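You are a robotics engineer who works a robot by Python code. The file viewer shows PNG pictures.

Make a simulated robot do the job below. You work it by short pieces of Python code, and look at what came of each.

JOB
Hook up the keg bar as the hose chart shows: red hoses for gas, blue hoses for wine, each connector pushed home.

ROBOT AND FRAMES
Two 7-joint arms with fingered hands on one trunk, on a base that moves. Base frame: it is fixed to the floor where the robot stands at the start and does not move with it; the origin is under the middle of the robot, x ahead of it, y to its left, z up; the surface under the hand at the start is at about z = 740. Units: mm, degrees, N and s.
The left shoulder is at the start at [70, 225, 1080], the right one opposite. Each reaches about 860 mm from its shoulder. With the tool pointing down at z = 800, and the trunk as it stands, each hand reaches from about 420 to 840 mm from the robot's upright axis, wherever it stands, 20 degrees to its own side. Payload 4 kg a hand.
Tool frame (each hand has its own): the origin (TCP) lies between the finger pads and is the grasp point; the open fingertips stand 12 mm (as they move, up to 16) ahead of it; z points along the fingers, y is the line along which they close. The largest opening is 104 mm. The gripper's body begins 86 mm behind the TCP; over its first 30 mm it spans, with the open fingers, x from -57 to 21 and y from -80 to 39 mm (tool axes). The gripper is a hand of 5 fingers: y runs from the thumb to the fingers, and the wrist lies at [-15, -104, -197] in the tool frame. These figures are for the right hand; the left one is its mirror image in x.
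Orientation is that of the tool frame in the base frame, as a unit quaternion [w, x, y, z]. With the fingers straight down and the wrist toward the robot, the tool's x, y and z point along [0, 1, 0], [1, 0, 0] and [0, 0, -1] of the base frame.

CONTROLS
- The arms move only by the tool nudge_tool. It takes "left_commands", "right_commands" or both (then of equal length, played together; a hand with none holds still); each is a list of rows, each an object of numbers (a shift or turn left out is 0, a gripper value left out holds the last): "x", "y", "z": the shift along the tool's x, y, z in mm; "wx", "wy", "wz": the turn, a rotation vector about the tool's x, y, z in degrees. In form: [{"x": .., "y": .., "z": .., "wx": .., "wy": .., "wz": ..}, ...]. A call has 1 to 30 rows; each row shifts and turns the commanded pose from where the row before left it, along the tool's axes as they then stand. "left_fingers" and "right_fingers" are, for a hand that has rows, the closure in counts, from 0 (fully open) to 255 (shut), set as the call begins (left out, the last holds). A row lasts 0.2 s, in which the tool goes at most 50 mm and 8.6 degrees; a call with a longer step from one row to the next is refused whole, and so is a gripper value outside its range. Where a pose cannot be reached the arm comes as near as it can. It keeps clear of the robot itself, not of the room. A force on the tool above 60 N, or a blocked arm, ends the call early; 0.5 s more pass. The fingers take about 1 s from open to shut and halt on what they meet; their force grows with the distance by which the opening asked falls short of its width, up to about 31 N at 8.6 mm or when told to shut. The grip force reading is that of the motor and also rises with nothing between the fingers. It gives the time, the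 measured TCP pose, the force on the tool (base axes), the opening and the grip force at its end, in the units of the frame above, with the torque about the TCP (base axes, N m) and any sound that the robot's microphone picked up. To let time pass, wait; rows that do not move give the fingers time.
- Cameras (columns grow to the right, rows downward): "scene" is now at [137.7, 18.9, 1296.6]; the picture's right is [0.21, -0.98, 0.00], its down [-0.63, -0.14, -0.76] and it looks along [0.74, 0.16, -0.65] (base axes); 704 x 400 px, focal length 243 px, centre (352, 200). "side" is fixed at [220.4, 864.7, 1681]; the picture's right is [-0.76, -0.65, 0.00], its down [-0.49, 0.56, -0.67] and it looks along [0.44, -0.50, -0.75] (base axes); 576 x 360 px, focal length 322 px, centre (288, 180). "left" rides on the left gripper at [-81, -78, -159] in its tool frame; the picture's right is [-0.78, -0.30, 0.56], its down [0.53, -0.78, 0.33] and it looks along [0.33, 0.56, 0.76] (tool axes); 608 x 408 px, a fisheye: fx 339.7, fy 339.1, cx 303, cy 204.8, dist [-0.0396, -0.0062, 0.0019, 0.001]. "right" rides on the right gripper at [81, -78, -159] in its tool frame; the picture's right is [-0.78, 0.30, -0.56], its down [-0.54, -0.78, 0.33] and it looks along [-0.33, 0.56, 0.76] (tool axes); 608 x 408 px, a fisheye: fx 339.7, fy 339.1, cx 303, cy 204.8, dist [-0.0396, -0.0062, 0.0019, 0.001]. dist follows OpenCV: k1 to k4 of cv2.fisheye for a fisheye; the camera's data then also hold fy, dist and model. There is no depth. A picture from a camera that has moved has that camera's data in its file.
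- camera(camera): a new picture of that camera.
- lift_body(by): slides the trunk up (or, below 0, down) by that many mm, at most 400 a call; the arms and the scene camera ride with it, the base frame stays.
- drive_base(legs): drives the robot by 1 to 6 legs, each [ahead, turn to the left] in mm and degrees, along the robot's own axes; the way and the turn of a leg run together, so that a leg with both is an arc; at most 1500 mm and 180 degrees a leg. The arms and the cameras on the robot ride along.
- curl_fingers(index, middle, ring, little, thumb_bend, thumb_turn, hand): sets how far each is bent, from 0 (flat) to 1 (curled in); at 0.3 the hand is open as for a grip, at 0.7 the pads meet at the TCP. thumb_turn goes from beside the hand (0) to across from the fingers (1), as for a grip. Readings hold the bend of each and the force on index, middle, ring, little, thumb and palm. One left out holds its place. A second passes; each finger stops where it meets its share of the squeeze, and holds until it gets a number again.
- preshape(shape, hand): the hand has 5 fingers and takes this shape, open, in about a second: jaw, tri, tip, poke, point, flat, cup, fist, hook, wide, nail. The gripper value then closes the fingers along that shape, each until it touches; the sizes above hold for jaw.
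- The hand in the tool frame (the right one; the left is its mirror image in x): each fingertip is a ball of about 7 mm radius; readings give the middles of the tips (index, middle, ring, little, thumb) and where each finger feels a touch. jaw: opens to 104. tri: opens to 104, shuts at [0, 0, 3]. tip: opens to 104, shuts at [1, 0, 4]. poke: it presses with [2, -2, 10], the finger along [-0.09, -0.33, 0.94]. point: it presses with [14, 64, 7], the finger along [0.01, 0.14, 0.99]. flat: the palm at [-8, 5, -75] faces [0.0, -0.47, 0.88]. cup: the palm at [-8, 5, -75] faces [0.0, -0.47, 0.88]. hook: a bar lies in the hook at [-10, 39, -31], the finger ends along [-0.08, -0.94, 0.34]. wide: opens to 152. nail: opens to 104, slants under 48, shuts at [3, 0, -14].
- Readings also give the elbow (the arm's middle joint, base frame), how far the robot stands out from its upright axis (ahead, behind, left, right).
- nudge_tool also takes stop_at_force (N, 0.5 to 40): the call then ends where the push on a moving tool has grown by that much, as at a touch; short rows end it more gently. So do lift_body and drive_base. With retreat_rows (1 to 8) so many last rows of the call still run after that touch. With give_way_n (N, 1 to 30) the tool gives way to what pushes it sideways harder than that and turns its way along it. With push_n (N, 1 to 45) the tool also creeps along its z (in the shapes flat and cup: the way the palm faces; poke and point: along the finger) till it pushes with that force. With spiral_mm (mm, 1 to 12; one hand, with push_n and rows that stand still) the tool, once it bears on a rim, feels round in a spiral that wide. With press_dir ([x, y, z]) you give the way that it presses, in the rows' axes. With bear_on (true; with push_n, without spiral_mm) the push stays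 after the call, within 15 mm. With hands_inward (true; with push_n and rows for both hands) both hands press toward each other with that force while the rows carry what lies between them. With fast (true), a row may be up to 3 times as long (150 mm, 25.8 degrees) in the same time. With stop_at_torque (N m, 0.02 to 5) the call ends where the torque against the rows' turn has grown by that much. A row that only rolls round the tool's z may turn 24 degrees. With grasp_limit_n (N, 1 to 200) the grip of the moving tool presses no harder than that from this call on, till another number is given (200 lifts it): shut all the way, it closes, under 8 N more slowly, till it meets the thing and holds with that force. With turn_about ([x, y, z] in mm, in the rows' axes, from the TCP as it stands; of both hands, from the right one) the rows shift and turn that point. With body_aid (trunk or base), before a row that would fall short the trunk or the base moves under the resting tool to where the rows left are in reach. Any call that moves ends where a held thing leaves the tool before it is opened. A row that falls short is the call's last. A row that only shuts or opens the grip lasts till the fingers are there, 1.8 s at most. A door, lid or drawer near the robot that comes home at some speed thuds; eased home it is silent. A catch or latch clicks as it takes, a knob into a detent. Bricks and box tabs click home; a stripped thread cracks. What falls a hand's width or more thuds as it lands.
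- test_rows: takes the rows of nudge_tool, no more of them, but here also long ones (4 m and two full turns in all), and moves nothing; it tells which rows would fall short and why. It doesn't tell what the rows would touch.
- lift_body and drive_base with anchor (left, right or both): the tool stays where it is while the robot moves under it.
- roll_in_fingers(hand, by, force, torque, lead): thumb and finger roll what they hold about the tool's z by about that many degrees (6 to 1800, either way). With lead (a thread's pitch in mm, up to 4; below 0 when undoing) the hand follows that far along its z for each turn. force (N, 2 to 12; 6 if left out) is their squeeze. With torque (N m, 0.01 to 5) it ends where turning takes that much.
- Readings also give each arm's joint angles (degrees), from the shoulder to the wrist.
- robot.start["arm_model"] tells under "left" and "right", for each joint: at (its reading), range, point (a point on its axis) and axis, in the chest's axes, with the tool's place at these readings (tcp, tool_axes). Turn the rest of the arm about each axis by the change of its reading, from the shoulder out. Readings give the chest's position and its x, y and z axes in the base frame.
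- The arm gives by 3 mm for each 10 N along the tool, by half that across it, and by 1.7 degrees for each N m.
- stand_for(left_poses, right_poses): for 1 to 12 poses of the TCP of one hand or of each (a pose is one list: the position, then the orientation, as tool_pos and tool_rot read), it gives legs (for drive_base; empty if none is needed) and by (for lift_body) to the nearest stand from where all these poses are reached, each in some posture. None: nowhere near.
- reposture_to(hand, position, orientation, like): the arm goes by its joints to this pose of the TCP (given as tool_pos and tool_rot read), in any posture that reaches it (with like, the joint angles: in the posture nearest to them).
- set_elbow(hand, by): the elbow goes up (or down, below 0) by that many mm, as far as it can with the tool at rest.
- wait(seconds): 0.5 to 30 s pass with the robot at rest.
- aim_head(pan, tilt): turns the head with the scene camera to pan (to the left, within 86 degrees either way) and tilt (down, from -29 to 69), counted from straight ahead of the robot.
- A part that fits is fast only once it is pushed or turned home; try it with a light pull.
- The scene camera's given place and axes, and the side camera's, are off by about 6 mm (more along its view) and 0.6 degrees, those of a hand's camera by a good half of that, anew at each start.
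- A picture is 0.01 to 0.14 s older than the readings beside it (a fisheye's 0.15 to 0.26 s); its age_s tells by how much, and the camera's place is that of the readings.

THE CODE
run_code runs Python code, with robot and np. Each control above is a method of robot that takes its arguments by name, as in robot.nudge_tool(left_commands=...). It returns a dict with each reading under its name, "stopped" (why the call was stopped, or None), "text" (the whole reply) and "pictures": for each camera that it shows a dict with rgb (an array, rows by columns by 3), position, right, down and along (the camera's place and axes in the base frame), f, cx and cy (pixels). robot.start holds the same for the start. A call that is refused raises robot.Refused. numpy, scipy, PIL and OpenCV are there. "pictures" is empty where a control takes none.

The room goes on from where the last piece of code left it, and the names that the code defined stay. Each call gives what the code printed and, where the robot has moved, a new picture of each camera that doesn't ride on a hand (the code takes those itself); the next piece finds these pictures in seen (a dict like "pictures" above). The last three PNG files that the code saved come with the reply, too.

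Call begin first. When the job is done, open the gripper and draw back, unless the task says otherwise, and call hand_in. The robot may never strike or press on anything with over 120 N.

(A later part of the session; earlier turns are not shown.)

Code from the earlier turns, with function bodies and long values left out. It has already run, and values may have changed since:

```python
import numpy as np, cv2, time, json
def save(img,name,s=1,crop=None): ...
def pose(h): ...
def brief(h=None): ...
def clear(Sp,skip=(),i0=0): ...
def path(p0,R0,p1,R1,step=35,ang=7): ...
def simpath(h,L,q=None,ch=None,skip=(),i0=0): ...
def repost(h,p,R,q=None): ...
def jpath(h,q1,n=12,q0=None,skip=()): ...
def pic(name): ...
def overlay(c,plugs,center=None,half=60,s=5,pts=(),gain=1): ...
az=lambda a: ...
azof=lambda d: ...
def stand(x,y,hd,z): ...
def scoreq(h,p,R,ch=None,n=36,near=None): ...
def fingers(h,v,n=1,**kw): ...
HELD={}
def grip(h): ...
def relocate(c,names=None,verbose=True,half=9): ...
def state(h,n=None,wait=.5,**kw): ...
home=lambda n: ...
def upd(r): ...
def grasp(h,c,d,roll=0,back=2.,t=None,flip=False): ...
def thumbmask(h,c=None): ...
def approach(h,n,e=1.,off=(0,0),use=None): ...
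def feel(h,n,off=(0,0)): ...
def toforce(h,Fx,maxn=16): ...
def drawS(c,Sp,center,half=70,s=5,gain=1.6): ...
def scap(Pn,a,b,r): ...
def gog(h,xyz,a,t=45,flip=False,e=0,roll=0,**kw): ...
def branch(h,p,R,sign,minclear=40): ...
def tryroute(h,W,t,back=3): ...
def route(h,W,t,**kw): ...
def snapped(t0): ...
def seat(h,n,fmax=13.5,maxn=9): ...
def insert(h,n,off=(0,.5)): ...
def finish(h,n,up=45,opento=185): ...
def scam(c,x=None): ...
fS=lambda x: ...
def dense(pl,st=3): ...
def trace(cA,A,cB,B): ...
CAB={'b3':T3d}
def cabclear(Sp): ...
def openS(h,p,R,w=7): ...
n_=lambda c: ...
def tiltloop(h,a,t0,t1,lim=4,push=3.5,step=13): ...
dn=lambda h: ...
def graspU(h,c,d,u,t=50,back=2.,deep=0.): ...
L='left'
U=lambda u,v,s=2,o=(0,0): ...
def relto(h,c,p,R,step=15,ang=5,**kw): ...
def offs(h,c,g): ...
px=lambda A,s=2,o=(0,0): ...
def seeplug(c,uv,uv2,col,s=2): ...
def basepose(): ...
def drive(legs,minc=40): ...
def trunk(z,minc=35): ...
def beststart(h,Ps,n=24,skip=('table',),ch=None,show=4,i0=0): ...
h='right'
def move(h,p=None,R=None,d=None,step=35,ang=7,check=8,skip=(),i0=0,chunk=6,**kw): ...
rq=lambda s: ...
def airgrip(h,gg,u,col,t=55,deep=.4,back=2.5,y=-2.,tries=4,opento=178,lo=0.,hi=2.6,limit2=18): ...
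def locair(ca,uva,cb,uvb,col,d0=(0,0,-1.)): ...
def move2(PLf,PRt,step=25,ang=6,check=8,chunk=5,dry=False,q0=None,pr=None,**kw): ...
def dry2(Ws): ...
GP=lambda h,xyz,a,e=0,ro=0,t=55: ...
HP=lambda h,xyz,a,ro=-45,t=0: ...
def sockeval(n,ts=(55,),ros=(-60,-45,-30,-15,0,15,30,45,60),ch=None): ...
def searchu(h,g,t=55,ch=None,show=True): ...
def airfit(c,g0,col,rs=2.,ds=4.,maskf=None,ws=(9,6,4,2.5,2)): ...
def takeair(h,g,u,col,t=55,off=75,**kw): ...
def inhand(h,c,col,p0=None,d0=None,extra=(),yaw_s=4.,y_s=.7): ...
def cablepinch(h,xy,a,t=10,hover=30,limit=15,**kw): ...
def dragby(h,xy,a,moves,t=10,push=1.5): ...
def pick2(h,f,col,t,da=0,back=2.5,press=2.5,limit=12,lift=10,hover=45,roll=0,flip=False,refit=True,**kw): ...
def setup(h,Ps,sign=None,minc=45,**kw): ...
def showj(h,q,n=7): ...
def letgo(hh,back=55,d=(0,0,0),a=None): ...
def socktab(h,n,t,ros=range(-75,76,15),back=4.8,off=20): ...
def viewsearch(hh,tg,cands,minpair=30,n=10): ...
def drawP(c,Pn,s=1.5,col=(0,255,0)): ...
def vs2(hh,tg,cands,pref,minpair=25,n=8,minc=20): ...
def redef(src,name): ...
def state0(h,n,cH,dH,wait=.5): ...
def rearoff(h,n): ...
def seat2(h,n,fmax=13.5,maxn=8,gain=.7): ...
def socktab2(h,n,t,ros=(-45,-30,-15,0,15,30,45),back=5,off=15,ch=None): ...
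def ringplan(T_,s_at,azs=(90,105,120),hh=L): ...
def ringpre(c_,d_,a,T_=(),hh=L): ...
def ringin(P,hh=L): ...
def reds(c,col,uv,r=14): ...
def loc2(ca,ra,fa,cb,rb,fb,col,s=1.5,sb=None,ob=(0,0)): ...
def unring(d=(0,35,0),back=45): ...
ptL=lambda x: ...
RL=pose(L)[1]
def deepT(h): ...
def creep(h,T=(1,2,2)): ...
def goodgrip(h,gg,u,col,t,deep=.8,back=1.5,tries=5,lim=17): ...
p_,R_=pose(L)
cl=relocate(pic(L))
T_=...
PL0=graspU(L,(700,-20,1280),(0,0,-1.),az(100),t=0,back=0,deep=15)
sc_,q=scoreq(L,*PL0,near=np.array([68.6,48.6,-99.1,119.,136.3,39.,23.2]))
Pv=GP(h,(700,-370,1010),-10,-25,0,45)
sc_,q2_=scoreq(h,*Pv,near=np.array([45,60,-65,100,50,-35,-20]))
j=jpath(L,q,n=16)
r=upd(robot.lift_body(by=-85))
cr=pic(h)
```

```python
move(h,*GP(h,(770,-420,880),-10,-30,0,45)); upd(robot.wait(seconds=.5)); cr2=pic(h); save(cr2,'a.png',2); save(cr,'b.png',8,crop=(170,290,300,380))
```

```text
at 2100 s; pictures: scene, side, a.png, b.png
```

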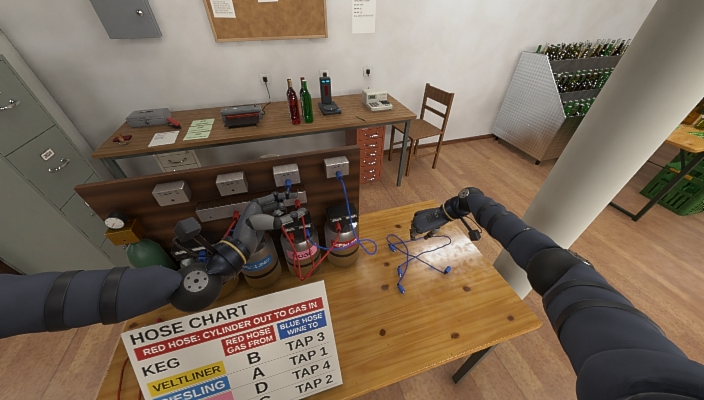

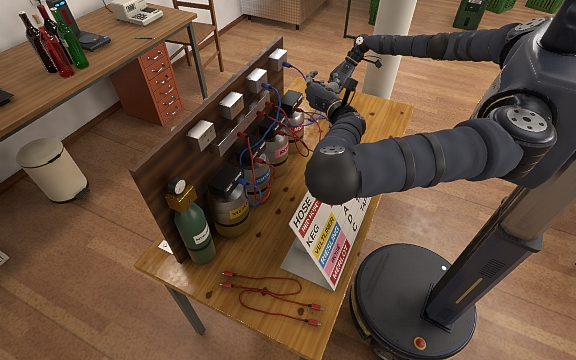

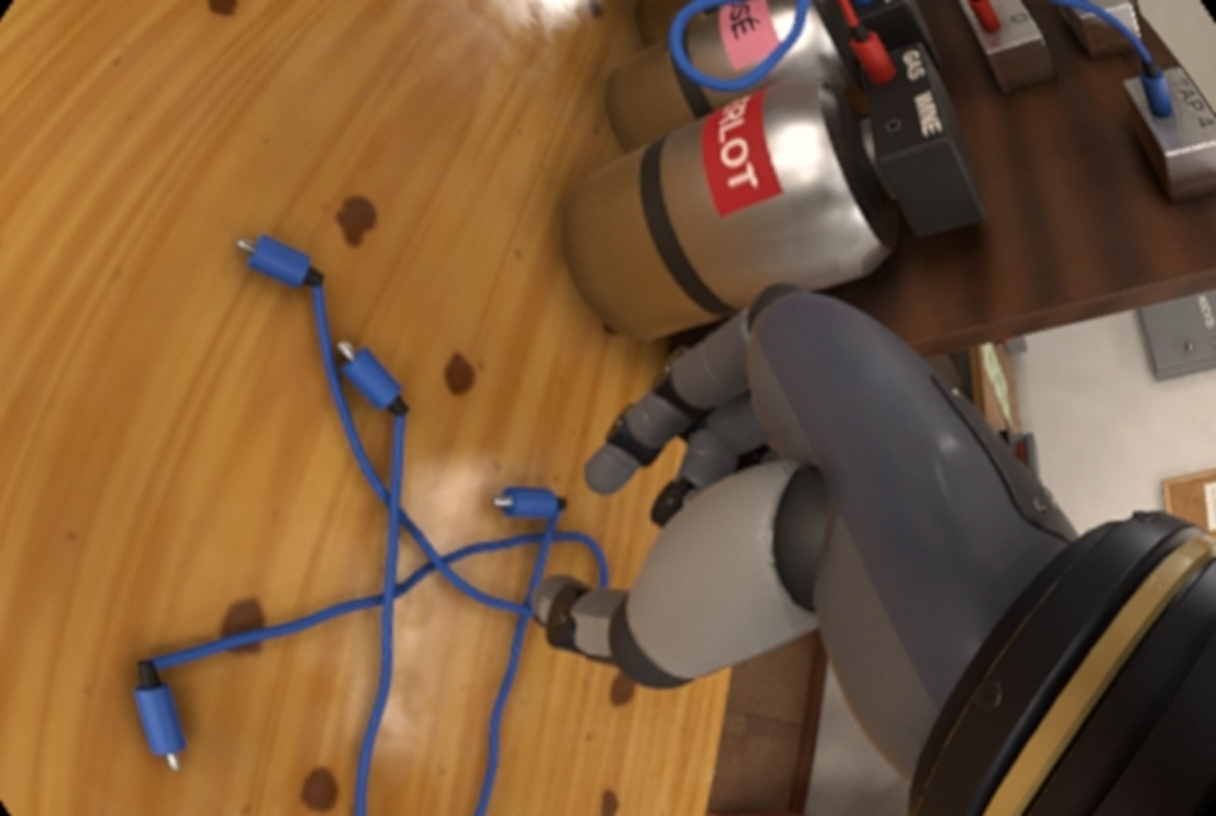

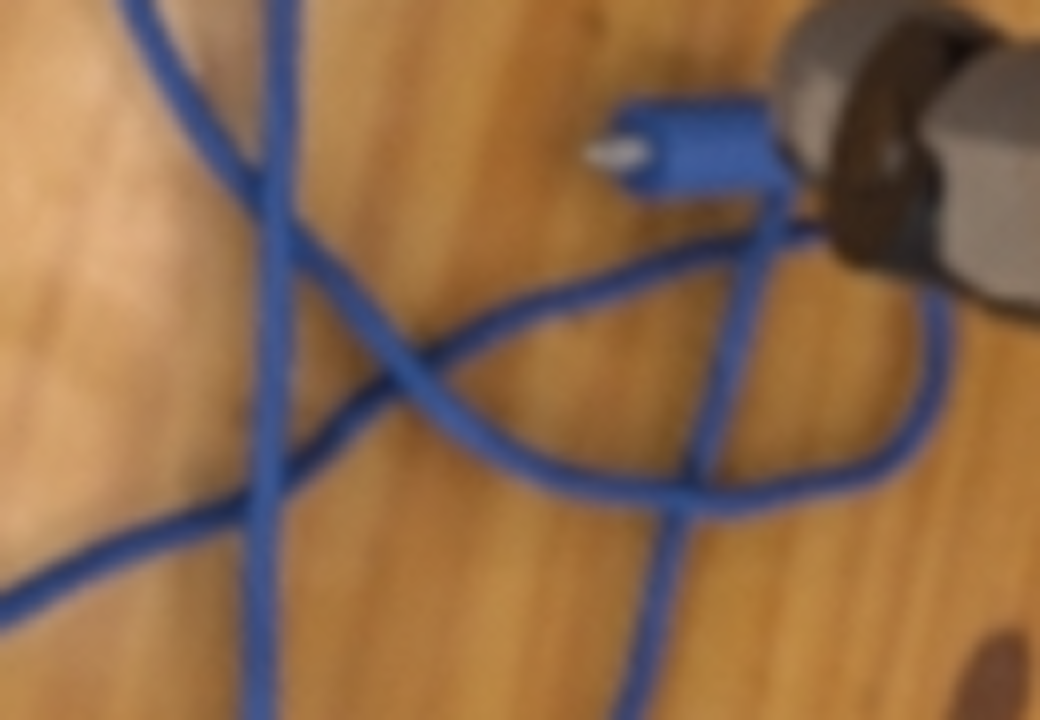

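```python
f1=seeplug(cr2,(280,261),(315,278),'b'); fr=(f1[0],-f1[1]); a0=azof(fr[1]); P=grasp(h,fr[0],fr[1],t=45,back=0); print(a0,clear(openS(h,*P),('table',)),cabclear(openS(h,*P)))
Ps=[GP(h,(700,-330,900),a0,0,0,45),(P[0]+[0,0,45],P[1]),P,GP(h,(710,-345,850),a0,-10,0,45),GP(h,(730,-370,1000),a0,-35,0,45),GP(h,(720,-360,1150),-20,-50,0,45)]
o=beststart(h,Ps); s=simpath(h,path(*pose(h),*Ps[0])+path(*Ps[0],*Ps[2])+path(*Ps[2],*Ps[4])+path(*Ps[4],*Ps[5]),skip=('table',)); print(s)
for z in(1436,1480):
    ch=stand(*basepose()[:3],z); print(z,rq(scoreq(h,*GP(h,(650,-230,1360),-20,-50,0,45),ch=ch,n=18)),rq(scoreq(L,*graspU(L,(675,-240,1140),(0,0,-1.),az(105),t=0,back=0,deep=15),ch=ch,n=18)))
```

```text
[ 677.3 -322.2  747.9] -171.8 0.41 50
8.222676721105994 (175.9, 'kegs', 0) {'b3': (122, 7), 'r3': (270, 7), 'b1': (435, 7), 'r4': (242, 7), 'r2': (483, 7)}
51.5 [ 45.  62. -73.  86. -46.  33.  39.] (151.1, 'heads', 7) mg 35 self 185 [ 96.  52. -90.  68. -54.  80. 120.] ((113.9, 'table', 0), 187, 336)
36.4 [ 28.  57. -47.  86. -64.  42.  49.] (151.1, 'heads', 7) mg 25 self 167 [ 79.  50. -61.  68. -71.  90. 125.] ((104.2, 'table', 0), 187, 334)
23.7 [  18.   49.  -28.   86.  102.  -52. -126.] (151.1, 'heads', 7) mg 16 self 147 [ 70.  45. -42.  68.  98. -99. -53.] ((115.0, 'table', 1), 186, 336)
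22.8 [ 18.  49. -28.  86. -78.  52.  54.] (151.1, 'heads', 7) mg 16 self 147 [ 70.  45. -42.  68. -82.  99. 127.] ((100.9, 'table', 0), 186, 322)
{'ok': True, 'clear': (150.0, 'heads', 7), 'self': 164, 'pair': 272, 'margin': 16, 'q': array([ 77. ,  48.7, -56.7,  68.3, 107. , -92.1, -54.1])}
1436 (38, [99, 53, -80, 96, 120, -77, -30]) (30, [41, 7, -87, 83, 124, 47, 12])
1480 (42, [93, 55, -80, 99, 117, -73, -31]) (28, [44, 5, -97, 74, 120, 52, 25])
at 2100 s; pictures: none, as the robot has not moved
```

```python
move(h,*Ps[0]); pick2(h,fr,'b',45,back=0)
```

```text
off [3.5 2.5 1.6] 0.5
seen [ 678.7 -322.4  747.9] 7.7 0.44 61 shift [ 1.3 -0.2  0. ]
touch at [ 673.9 -325.3  750.1] want [ 676.2 -322.7  750.4] [0.0, 0.0, 0.0, 0.0, 1.3, 0.1]
pressed [ 0.  -0.7  6. ] [3.8, 0.0, 0.0, 0.0, 2.2, 0.0]
closed [ 674.4 -320.7  752.9] [-0.   3.   6.1] 7.2 [17.5, 0.0, 0.0, 0.0, 10.5, 0.0] [748.8 751.5]
right t 2112.5 gap 6.8 [5.9, 0.1, 0.1, 0.1, 5.9, 0.1] tips [[1.1, 10.1, 5.1], [-7.9, -2.4, -57.4], [0.7, -14.8, 3.0]] touch [[0.7, 5.3, 4.4], None, None, None, [0.7, -10.1, 4.1]]
inhand n 36 rms 0.26 b 0.30 t 48.2 yaw 0.8 ahead -0.4 deep -0.3 az 8.6 el -3.5 gap 6.8
at 2112 s; pictures: scene, side, pick_right.png
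```

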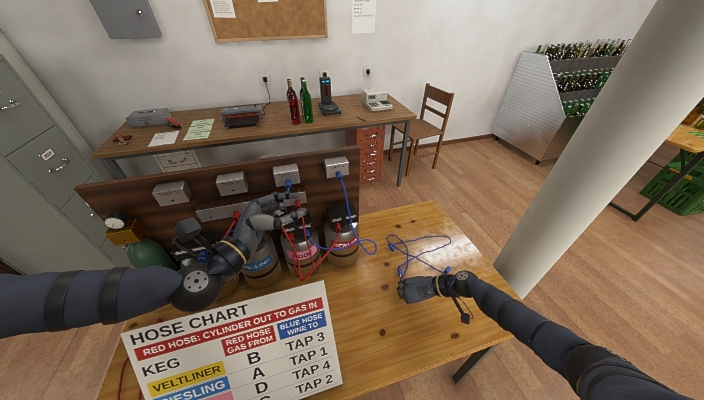

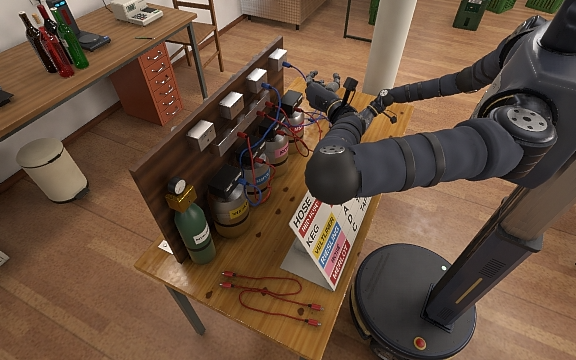

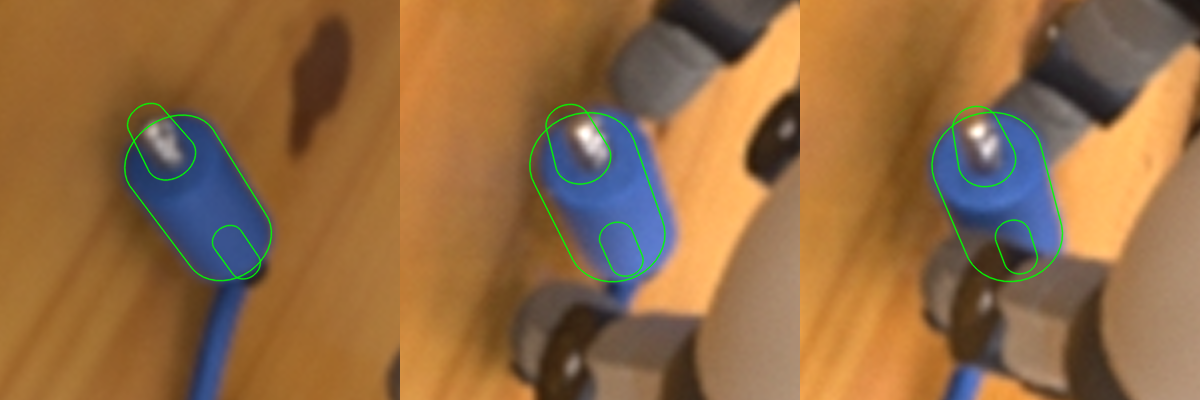

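```python
d0=deepT(h); fingers(h,255,1,grasp_limit_n=17); o=creep(h,(1,1.5)); print(d0)
```

```text
creep [(-0.75, np.float64(-0.1), np.float64(-1.2), 5.8, 8.1, 38), (-0.69, np.float64(-0.0), np.float64(-1.5), 5.8, 8.1, 38)]
-0.9581824254317504
at 2116 s; pictures: scene, side
```

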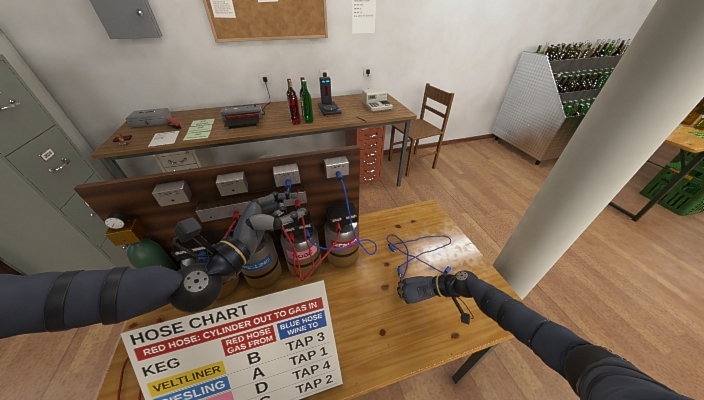

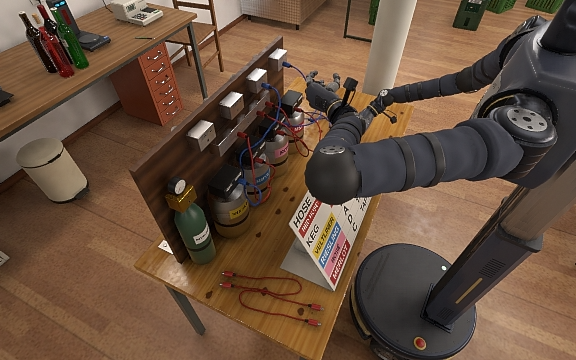

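```python
route(h,[((710,-345,850),a0,-15,0),((730,-370,1000),0,-45,0),((720,-360,1130),-20,-60,0)],45,step=35,ang=8,skip=('table',))
H=state(h,wait=0); print(deepT(h)); cs=scam(pic('scene')); save(cs,'c.png',4,crop=(330,170,540,350)); save(H['cam'],'a.png',1.5)
```

```text
at [ 708. -347.  853.] gap 5.8 ff 8.0 q [37, 48, -51, 68, 107, -56, -122] (256.7, 'table', 20)
at [ 726. -368. 1006.] gap 6.6 ff 7.7 q [65, 42, -58, 55, 104, -90, -88] (237.2, 'pillar', 20)
at [ 720. -364. 1136.] gap 7.1 ff 8.3 q [77, 43, -56, 55, 108, -99, -56] (226.5, 'pillar', 20)
relocate: too few 0
inhand n 37 rms 0.16 b 0.23 t 49.3 yaw -1.3 ahead -1.5 deep 0.3 az -23.1 el -64.2 gap 7.1
-0.2594149942260617
at 2120 s; pictures: scene, side, c.png, a.png
```

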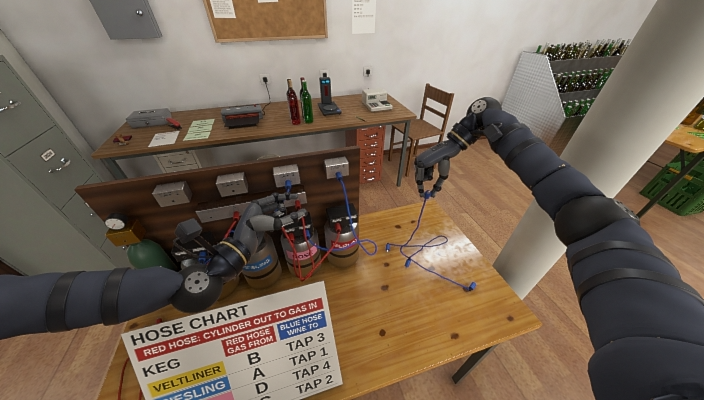

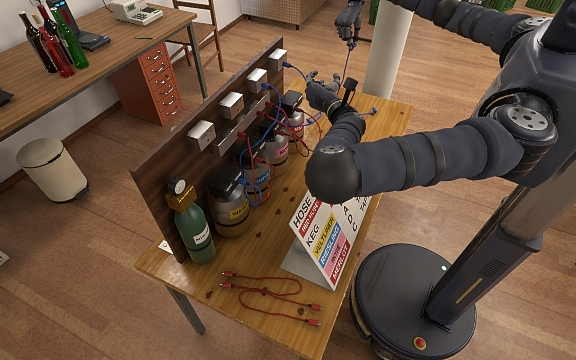

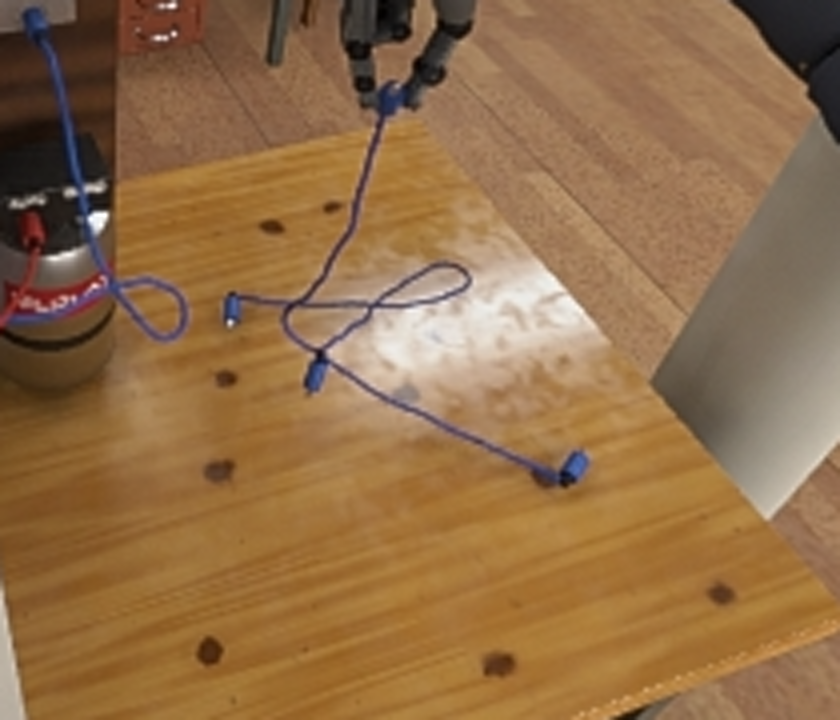

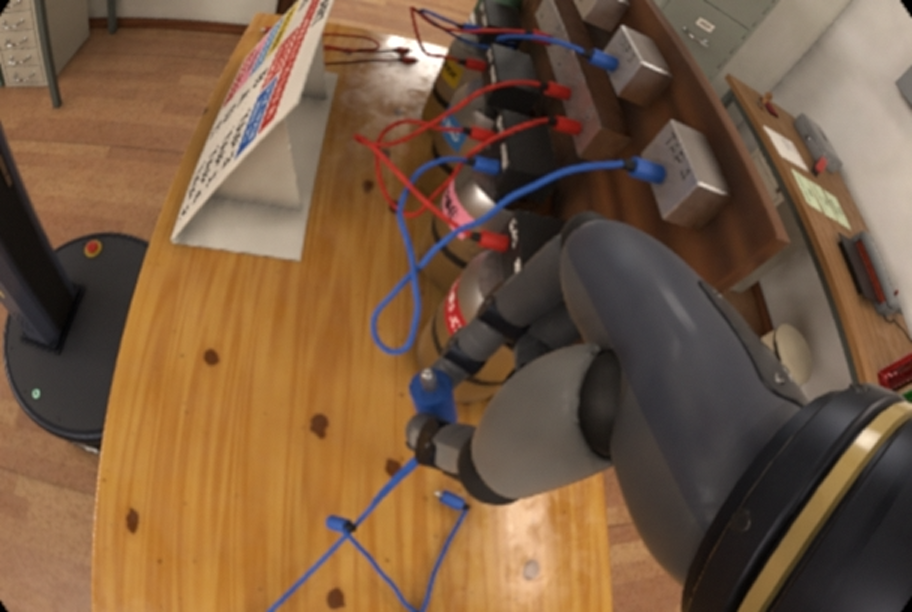

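```python
r=upd(robot.lift_body(by=165)); route(h,[((700,-330,1370),-20,-60,0)],45,step=30); upd(robot.wait(seconds=.5)); H=state(h,wait=0); print(deepT(h),basepose()); cs=scam(pic('scene')); save(cs,'c.png',4,crop=(330,150,540,350)); save(H['cam'],'a.png',1.5)
```

```text
>> 2124.1 ['right hand out of reach, approached as far as the arm can: row 1']
at [ 698. -328. 1376.] gap 7.1 ff 8.3 q [84, 43, -54, 63, 111, -105, -42] (256.0, 'pillar', 20)
relocate: too few 0
inhand n 37 rms 0.29 b 0.05 t 48.7 yaw -2.5 ahead -1.2 deep 0.3 az -25.6 el -64.0 gap 7.1
-0.28154947750774445 (np.float64(171.01190738832244), np.float64(1.023489818133978), -6.3380117011078845, np.float64(1444.6))
at 2126 s; pictures: scene, side, c.png, a.png
```

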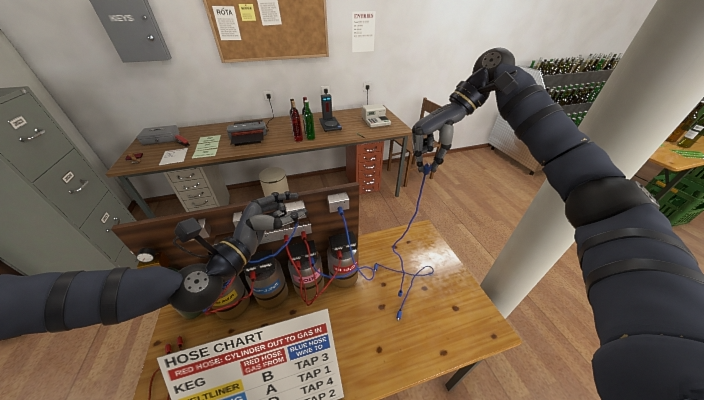

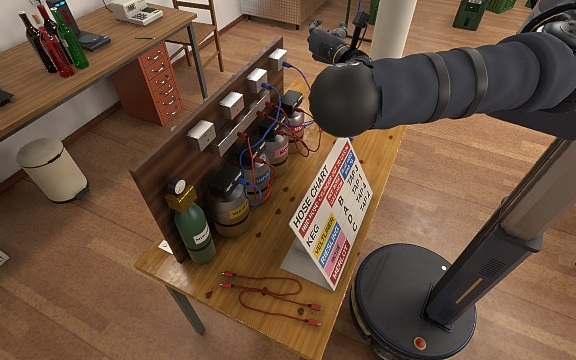

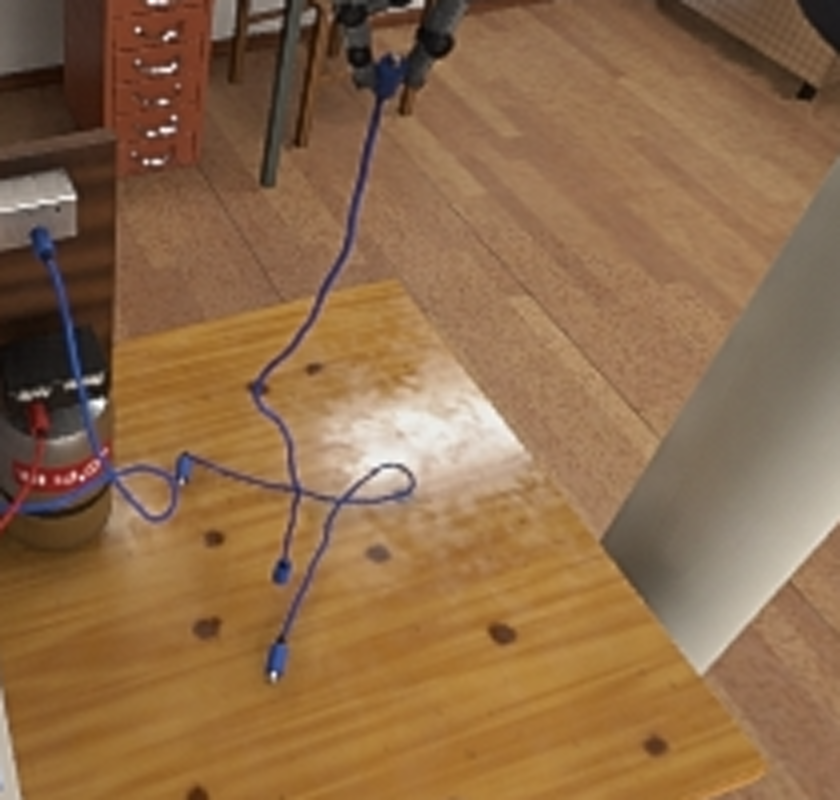

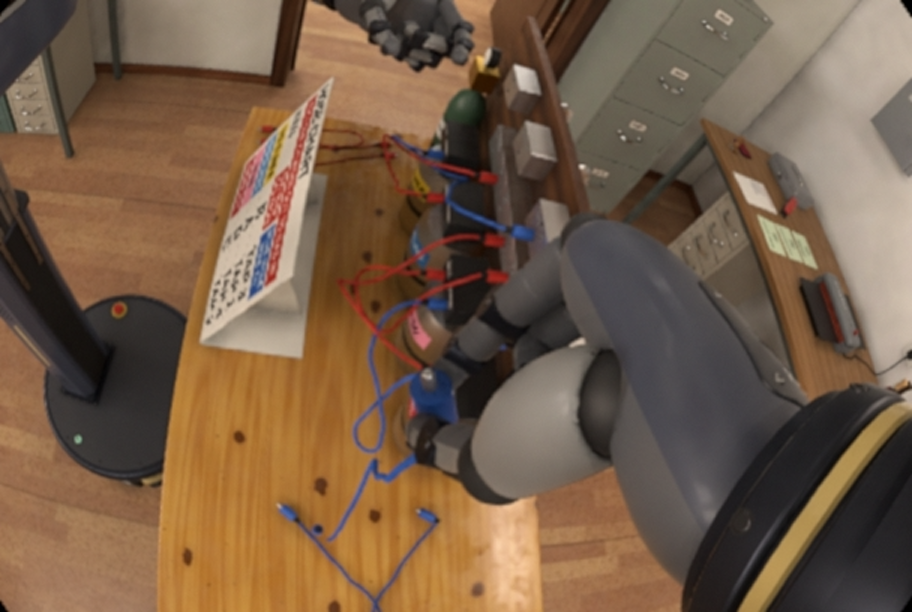

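```python
route(h,[((650,-240,1355),-20,-60,0)],45,step=15)
Q=graspU(L,(665,-110,1160),(0,0,-1.),az(100),t=0,back=0,deep=0); fingers(L,110,1); move(L,*Q,step=45); upd(robot.wait(seconds=1.5)); cl=pic(L); cs=scam(pic('scene')); save(cl,'a.png',1.5); save(cs,'c.png',4,crop=(330,150,540,350)); grip(h)
```

```text
at [ 650. -241. 1362.] gap 7.1 ff 8.4 q [79, 47, -55, 88, 113, -93, -26] (302.4, 'pillar', 24)
right t 2135.5 gap 7.1 [8.2, 0.0, 0.1, 0.0, 8.3, 0.0] tips [[1.1, 10.1, 5.1], [-8.3, -1.1, -58.3], [0.4, -15.3, 2.2]] touch [[-0.2, 5.9, 4.0], None, None, None, [0.8, -8.7, 3.0]]
at 2136 s; pictures: scene, side, a.png, c.png
```

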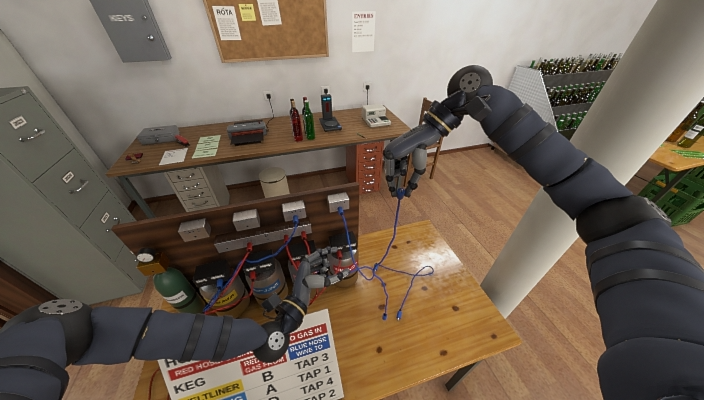

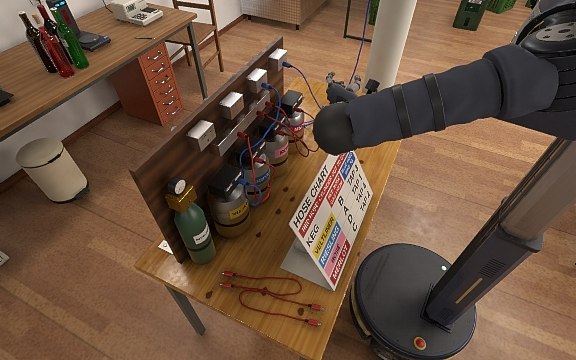

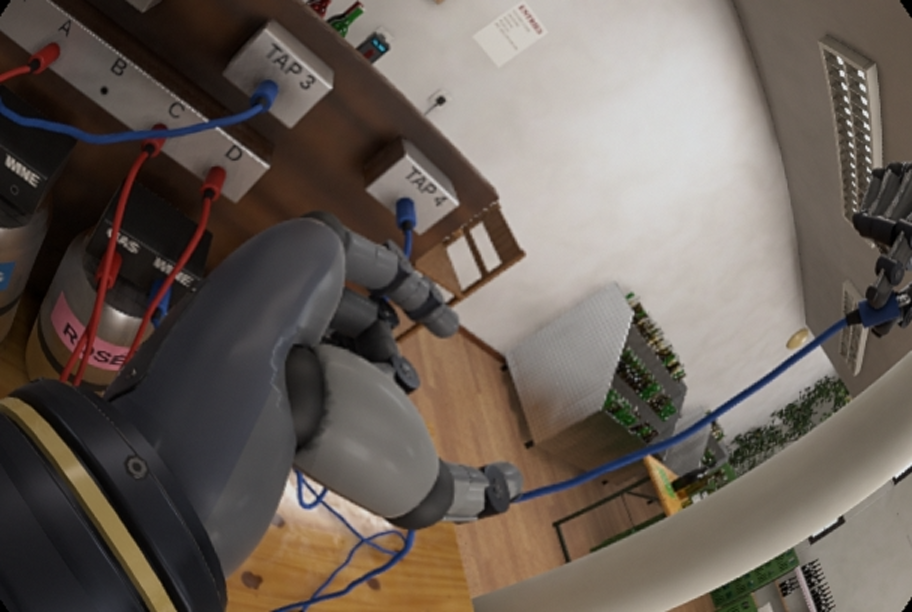

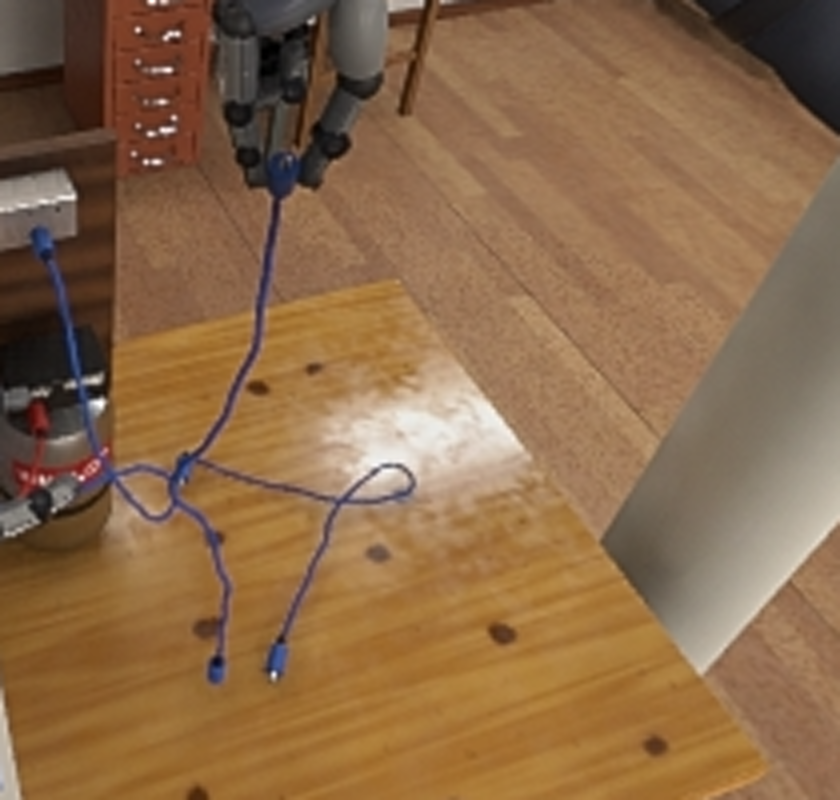

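```python
Sx=[U(u,v,4,(330,150)) for u,v in [(279,198),(270,250),(262,310),(256,350),(238,385),(220,425),(195,460),(175,490),(182,503),(205,520),(220,560),(227,590),(222,630),(217,660)]]
T1_=trace(cl,[U(u,v,1.5) for u,v in [(845,323),(800,353),(750,392),(710,418),(670,443),(620,463),(570,484),(522,498)]],cs,Sx); print(T1_[::4].round().astype(int).tolist())
cpt,dcab=ringplan(T1_,185)
```

```text
[[657, -248, 1335], [659, -250, 1320], [660, -250, 1305], [660, -250, 1290], [660, -251, 1276], [659, -250, 1261], [659, -251, 1247], [659, -251, 1233], [659, -251, 1219], [657, -248, 1204], [658, -245, 1190], [659, -242, 1177], [661, -241, 1163], [661, -237, 1149], [661, -234, 1134], [662, -229, 1121]]
[ 660.7 -239.2 1155.6] [ 0.1  0.2 -1. ]
90 True True (102.7, 'chart', 13) pair 147 mg 27 26 [  70.    8. -118.   89.  138.   49.   27.]
105 True True (101.6, 'chart', 8) pair 154 mg 23 20 [  63.    4. -114.   89.  144.   66.   15.]
120 True True (99.1, 'chart', 8) pair 163 mg 23 20 [  56.   -2. -110.   84.  144.   82.    9.]
at 2136 s; pictures: none, as the robot has not moved
```

```python
P=ringpre(cpt,dcab,97,T1_[::3]); grip(h)
```

```text
right t 2139.3 gap 7.1 [8.3, 0.0, 0.0, 0.0, 8.3, 0.0] tips [[1.1, 10.1, 5.1], [-8.3, -1.1, -58.3], [0.4, -15.3, 2.2]] touch [[0.0, 5.7, 4.1], None, None, None, [0.8, -8.8, 4.6]]
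at 2139 s; pictures: scene, side, a.png
```

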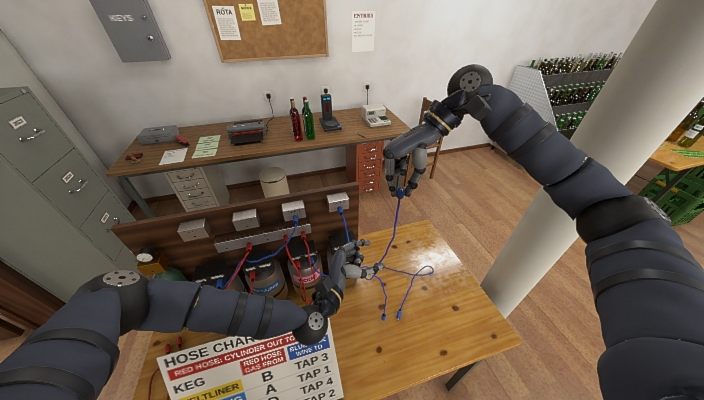

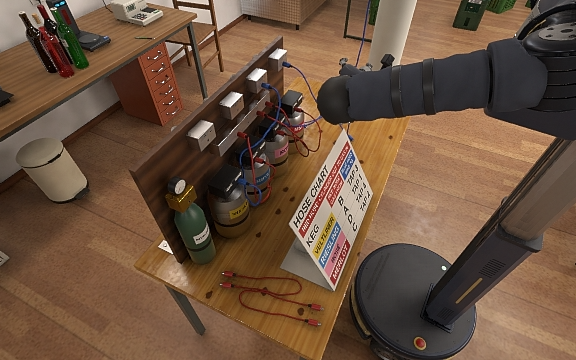

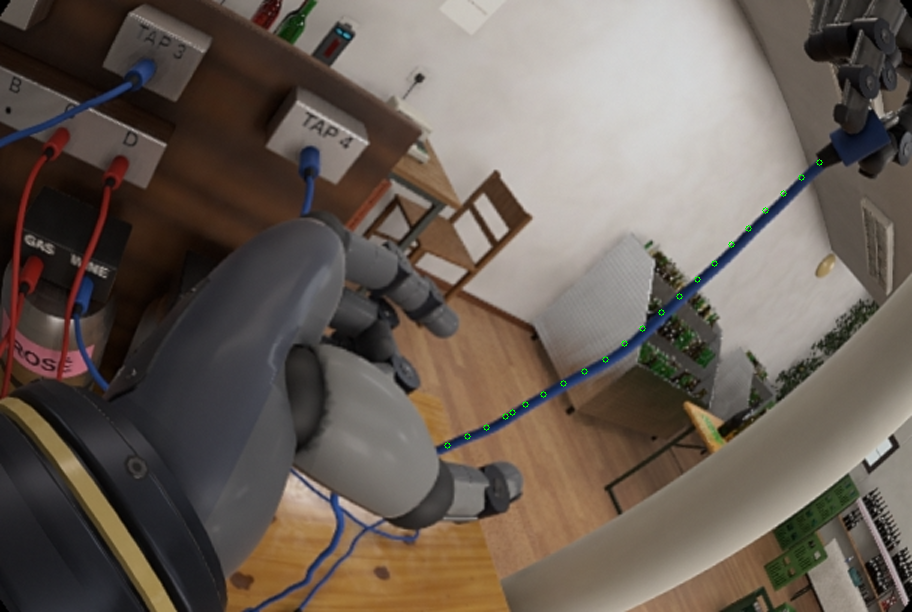

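```python
ringin(P)
best=None
for xyz in[(670,-135,1290),(690,-130,1300)]:
  for a in(10,20,28):
    Q=HP(L,xyz,a,-30,-8); s=simpath(L,path(*pose(L),*Q)); print(xyz,a,s['ok'],s['clear'],s['pair'],s['margin'],s['q'].round())
    if s['ok'] and s['pair']>25 and s['margin']>12 and (best is None or s['margin']+a*.5>best[0]): best=(s['margin']+a*.5,Q)
move(L,*best[1],step=22,ang=6); cl=pic(L); save(cl,'a.png',1.5); grip(h)
```

```text
ring gap 0.1
(670, -135, 1290) 10 True (130.1, 'chart', 15) 58 9 [ 119.   19. -138.   99.   60.   24.   54.]
(670, -135, 1290) 20 True (132.2, 'chart', 15) 59 22 [ 108.   29. -121.  107.  115.    2.   -7.]
(670, -135, 1290) 28 True (134.3, 'chart', 15) 60 13 [ 120.   21. -134.  112.  142.   17.  -21.]
(690, -130, 1300) 10 True (130.4, 'chart', 15) 63 7 [ 120.   18. -140.   95.   56.   27.   60.]
(690, -130, 1300) 20 True (132.5, 'chart', 15) 64 24 [  99.   33. -107.  103.  107.   -9.   -6.]
(690, -130, 1300) 28 True (134.6, 'chart', 15) 65 16 [ 118.   24. -131.  108.  138.   12.  -18.]
right t 2150.0 gap 7.2 [8.3, 0.0, 0.1, 0.0, 8.4, 0.0] tips [[1.1, 10.1, 5.1], [-8.3, -1.1, -58.3], [0.1, -13.8, 2.9]] touch [[0.1, 7.3, 4.6], None, None, None, [1.1, -8.8, 3.5]]
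at 2150 s; pictures: scene, side, b.png, a.png
```

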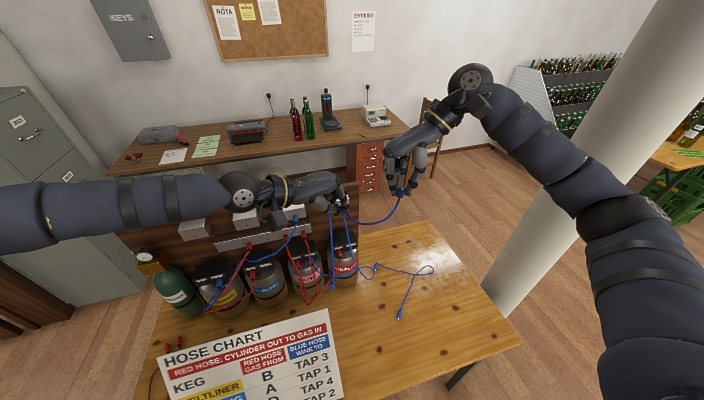

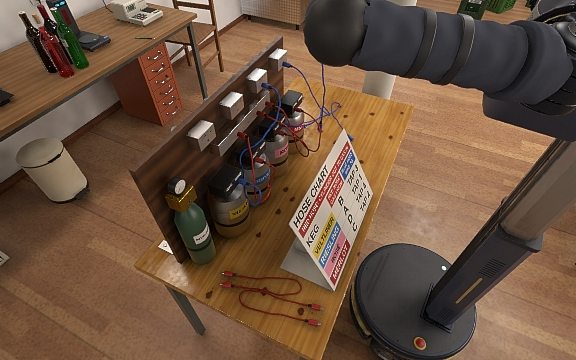

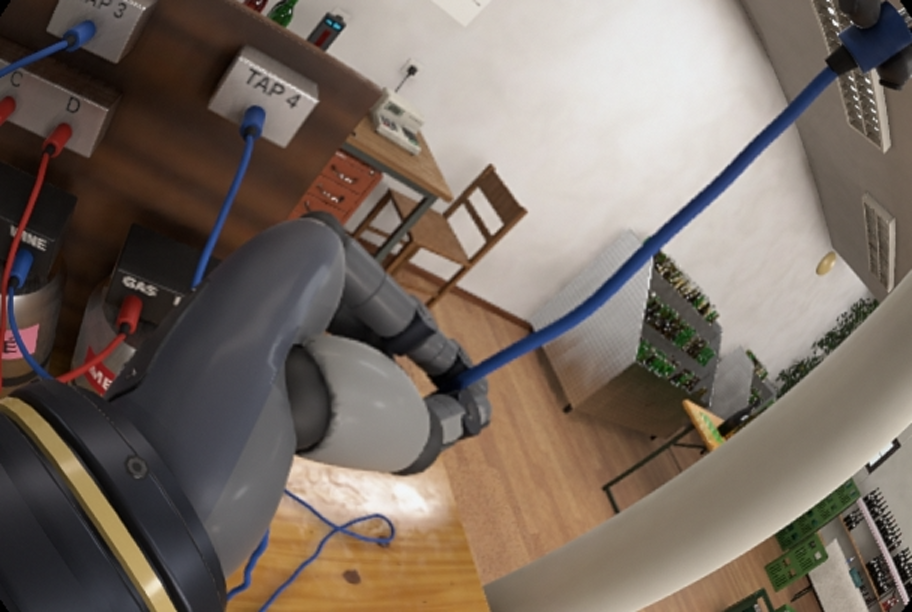

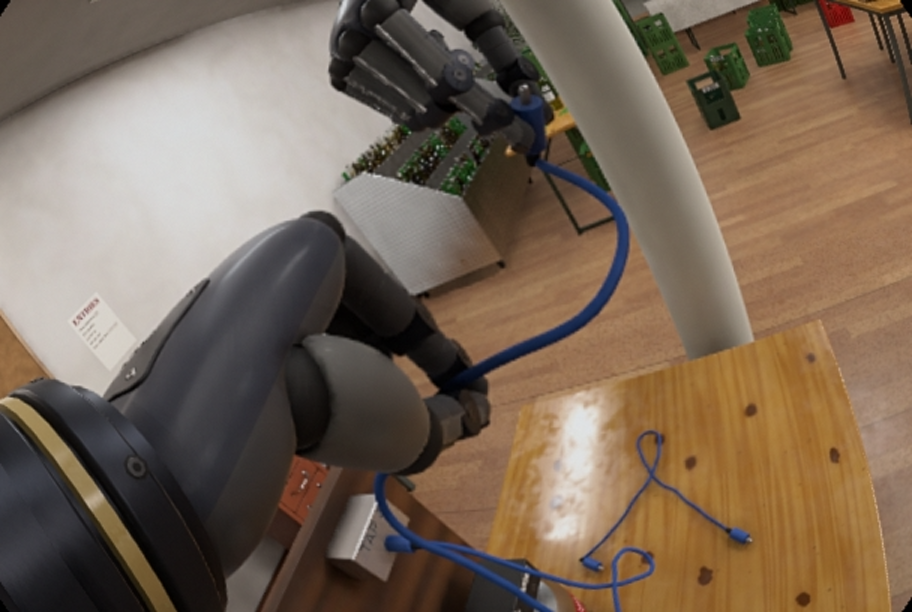

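```python
QL=HP(L,(720,-90,1450),15,-35,0); QR=GP(h,(650,-205,1315),-20,-45,0,45); dry2([(QL,QR)]); move2(QL,QR,step=20)
fingers(h,120,5); p_,R_=pose(h); r=move(h,p_-R_[:,2]*30+[0,-70,0],step=25,stop_at_force=3); HELD.pop(h,None); upd(robot.wait(seconds=2)); cl=pic(L); save(cl,'a.png',1.5); brief()
```

```text
True (262.1, 'taps', 7, 'left') pair 55 {'left': 41, 'right': 24} {'left': [105, 39, -91, 99, 121, -26, -18], 'right': [75, 49, -56, 104, 101, -80, -23]} dist 187
L [ 720.  -93. 1450.] [104, 39, -90, 99, 119, -26, -18] 0.1 R [ 649. -203. 1322.] [74, 49, -56, 104, 100, -80, -24] 7.2
left p [ 720.1  -91.6 1450.2] F [ 0.3  0.3 -0.1] gap 0.1 ff [0.1, 0.1, 0.1, 0.0, 0.0, 0.1] q [104, 39, -90, 99, 120, -26, -18] el [ 544.  378. 1512.]
right p [ 648.8 -275.1 1350.1] F [-0.1 -0.1 -0.1] gap 55.7 ff [0.0, 0.0, 0.0, 0.0, 0.0, 0.1] q [75, 55, -51, 98, 106, -86, -33] el [ 385. -510. 1404.]
at 2163 s; pictures: scene, side, a.png
```

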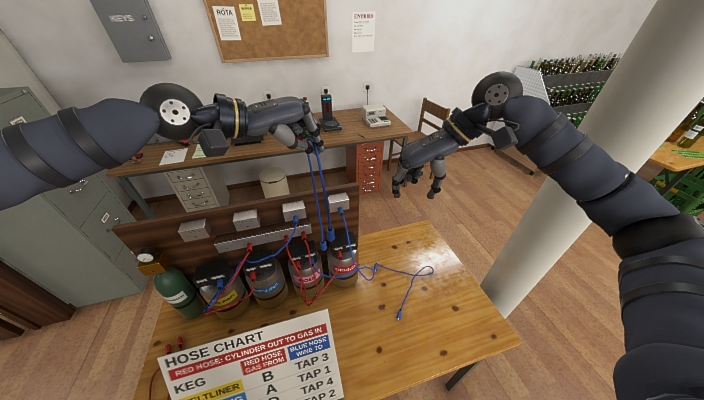

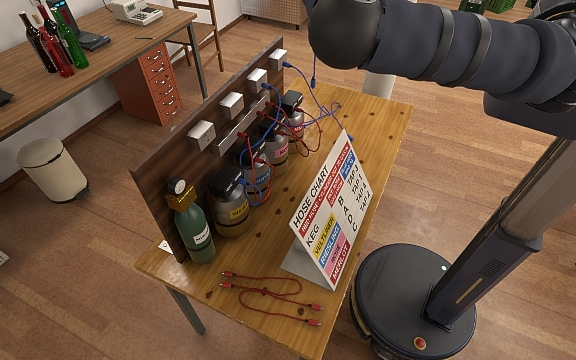

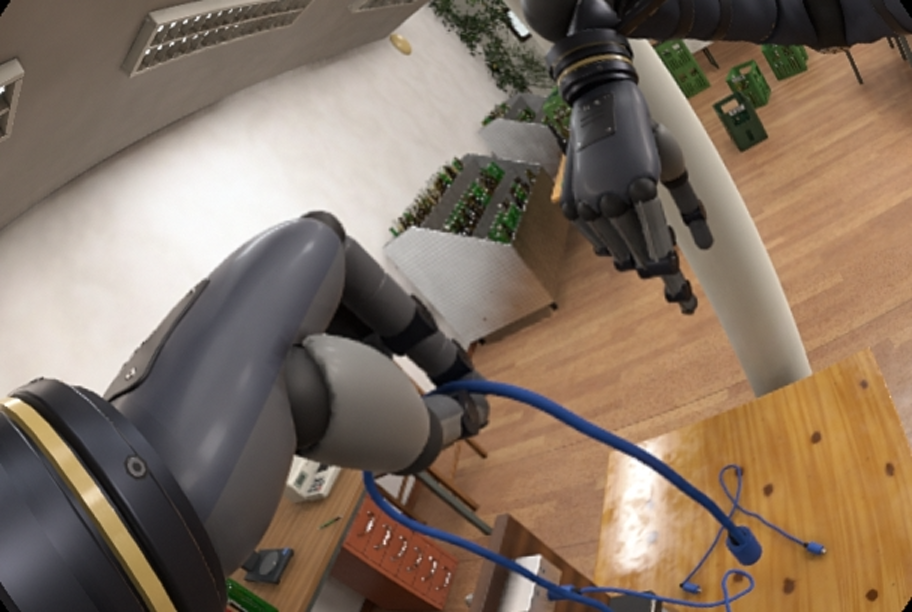

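```python
drive([[0,31]]); move(h,*GP(h,(700,-30,1240),-30,-60,0,45)); upd(robot.wait(seconds=14.)); cr=pic(h); cl=pic(L); cs=scam(pic('scene')); save(cr,'a.png',1.5); save(cs,'c.png',4,crop=(260,110,480,310)); brief()
```

```text
sweep (257.6, 'plugs', 1, 'right') to 171 1 25
base [ 172.2   -0.8   24.5 1446.6] None
off [-1.4  3.7  1.6] 0.4
left p [ 689.9  203.5 1449.9] F [-0.  -0.1  0.5] gap 0.1 ff [0.1, 0.0, 0.0, 0.0, 0.0, 0.0] q [104, 39, -90, 99, 120, -26, -18] el [ 299.  518. 1512.]
right p [ 698.1  -26.  1247.8] F [-0.4  0.   0.3] gap 55.2 ff [0.1, 0.0, 0.0, 0.1, 0.1, 0.0] q [57, 73, -54, 116, 95, -60, 6] el [ 547. -419. 1392.]
at 2185 s; pictures: scene, side, a.png, c.png
```

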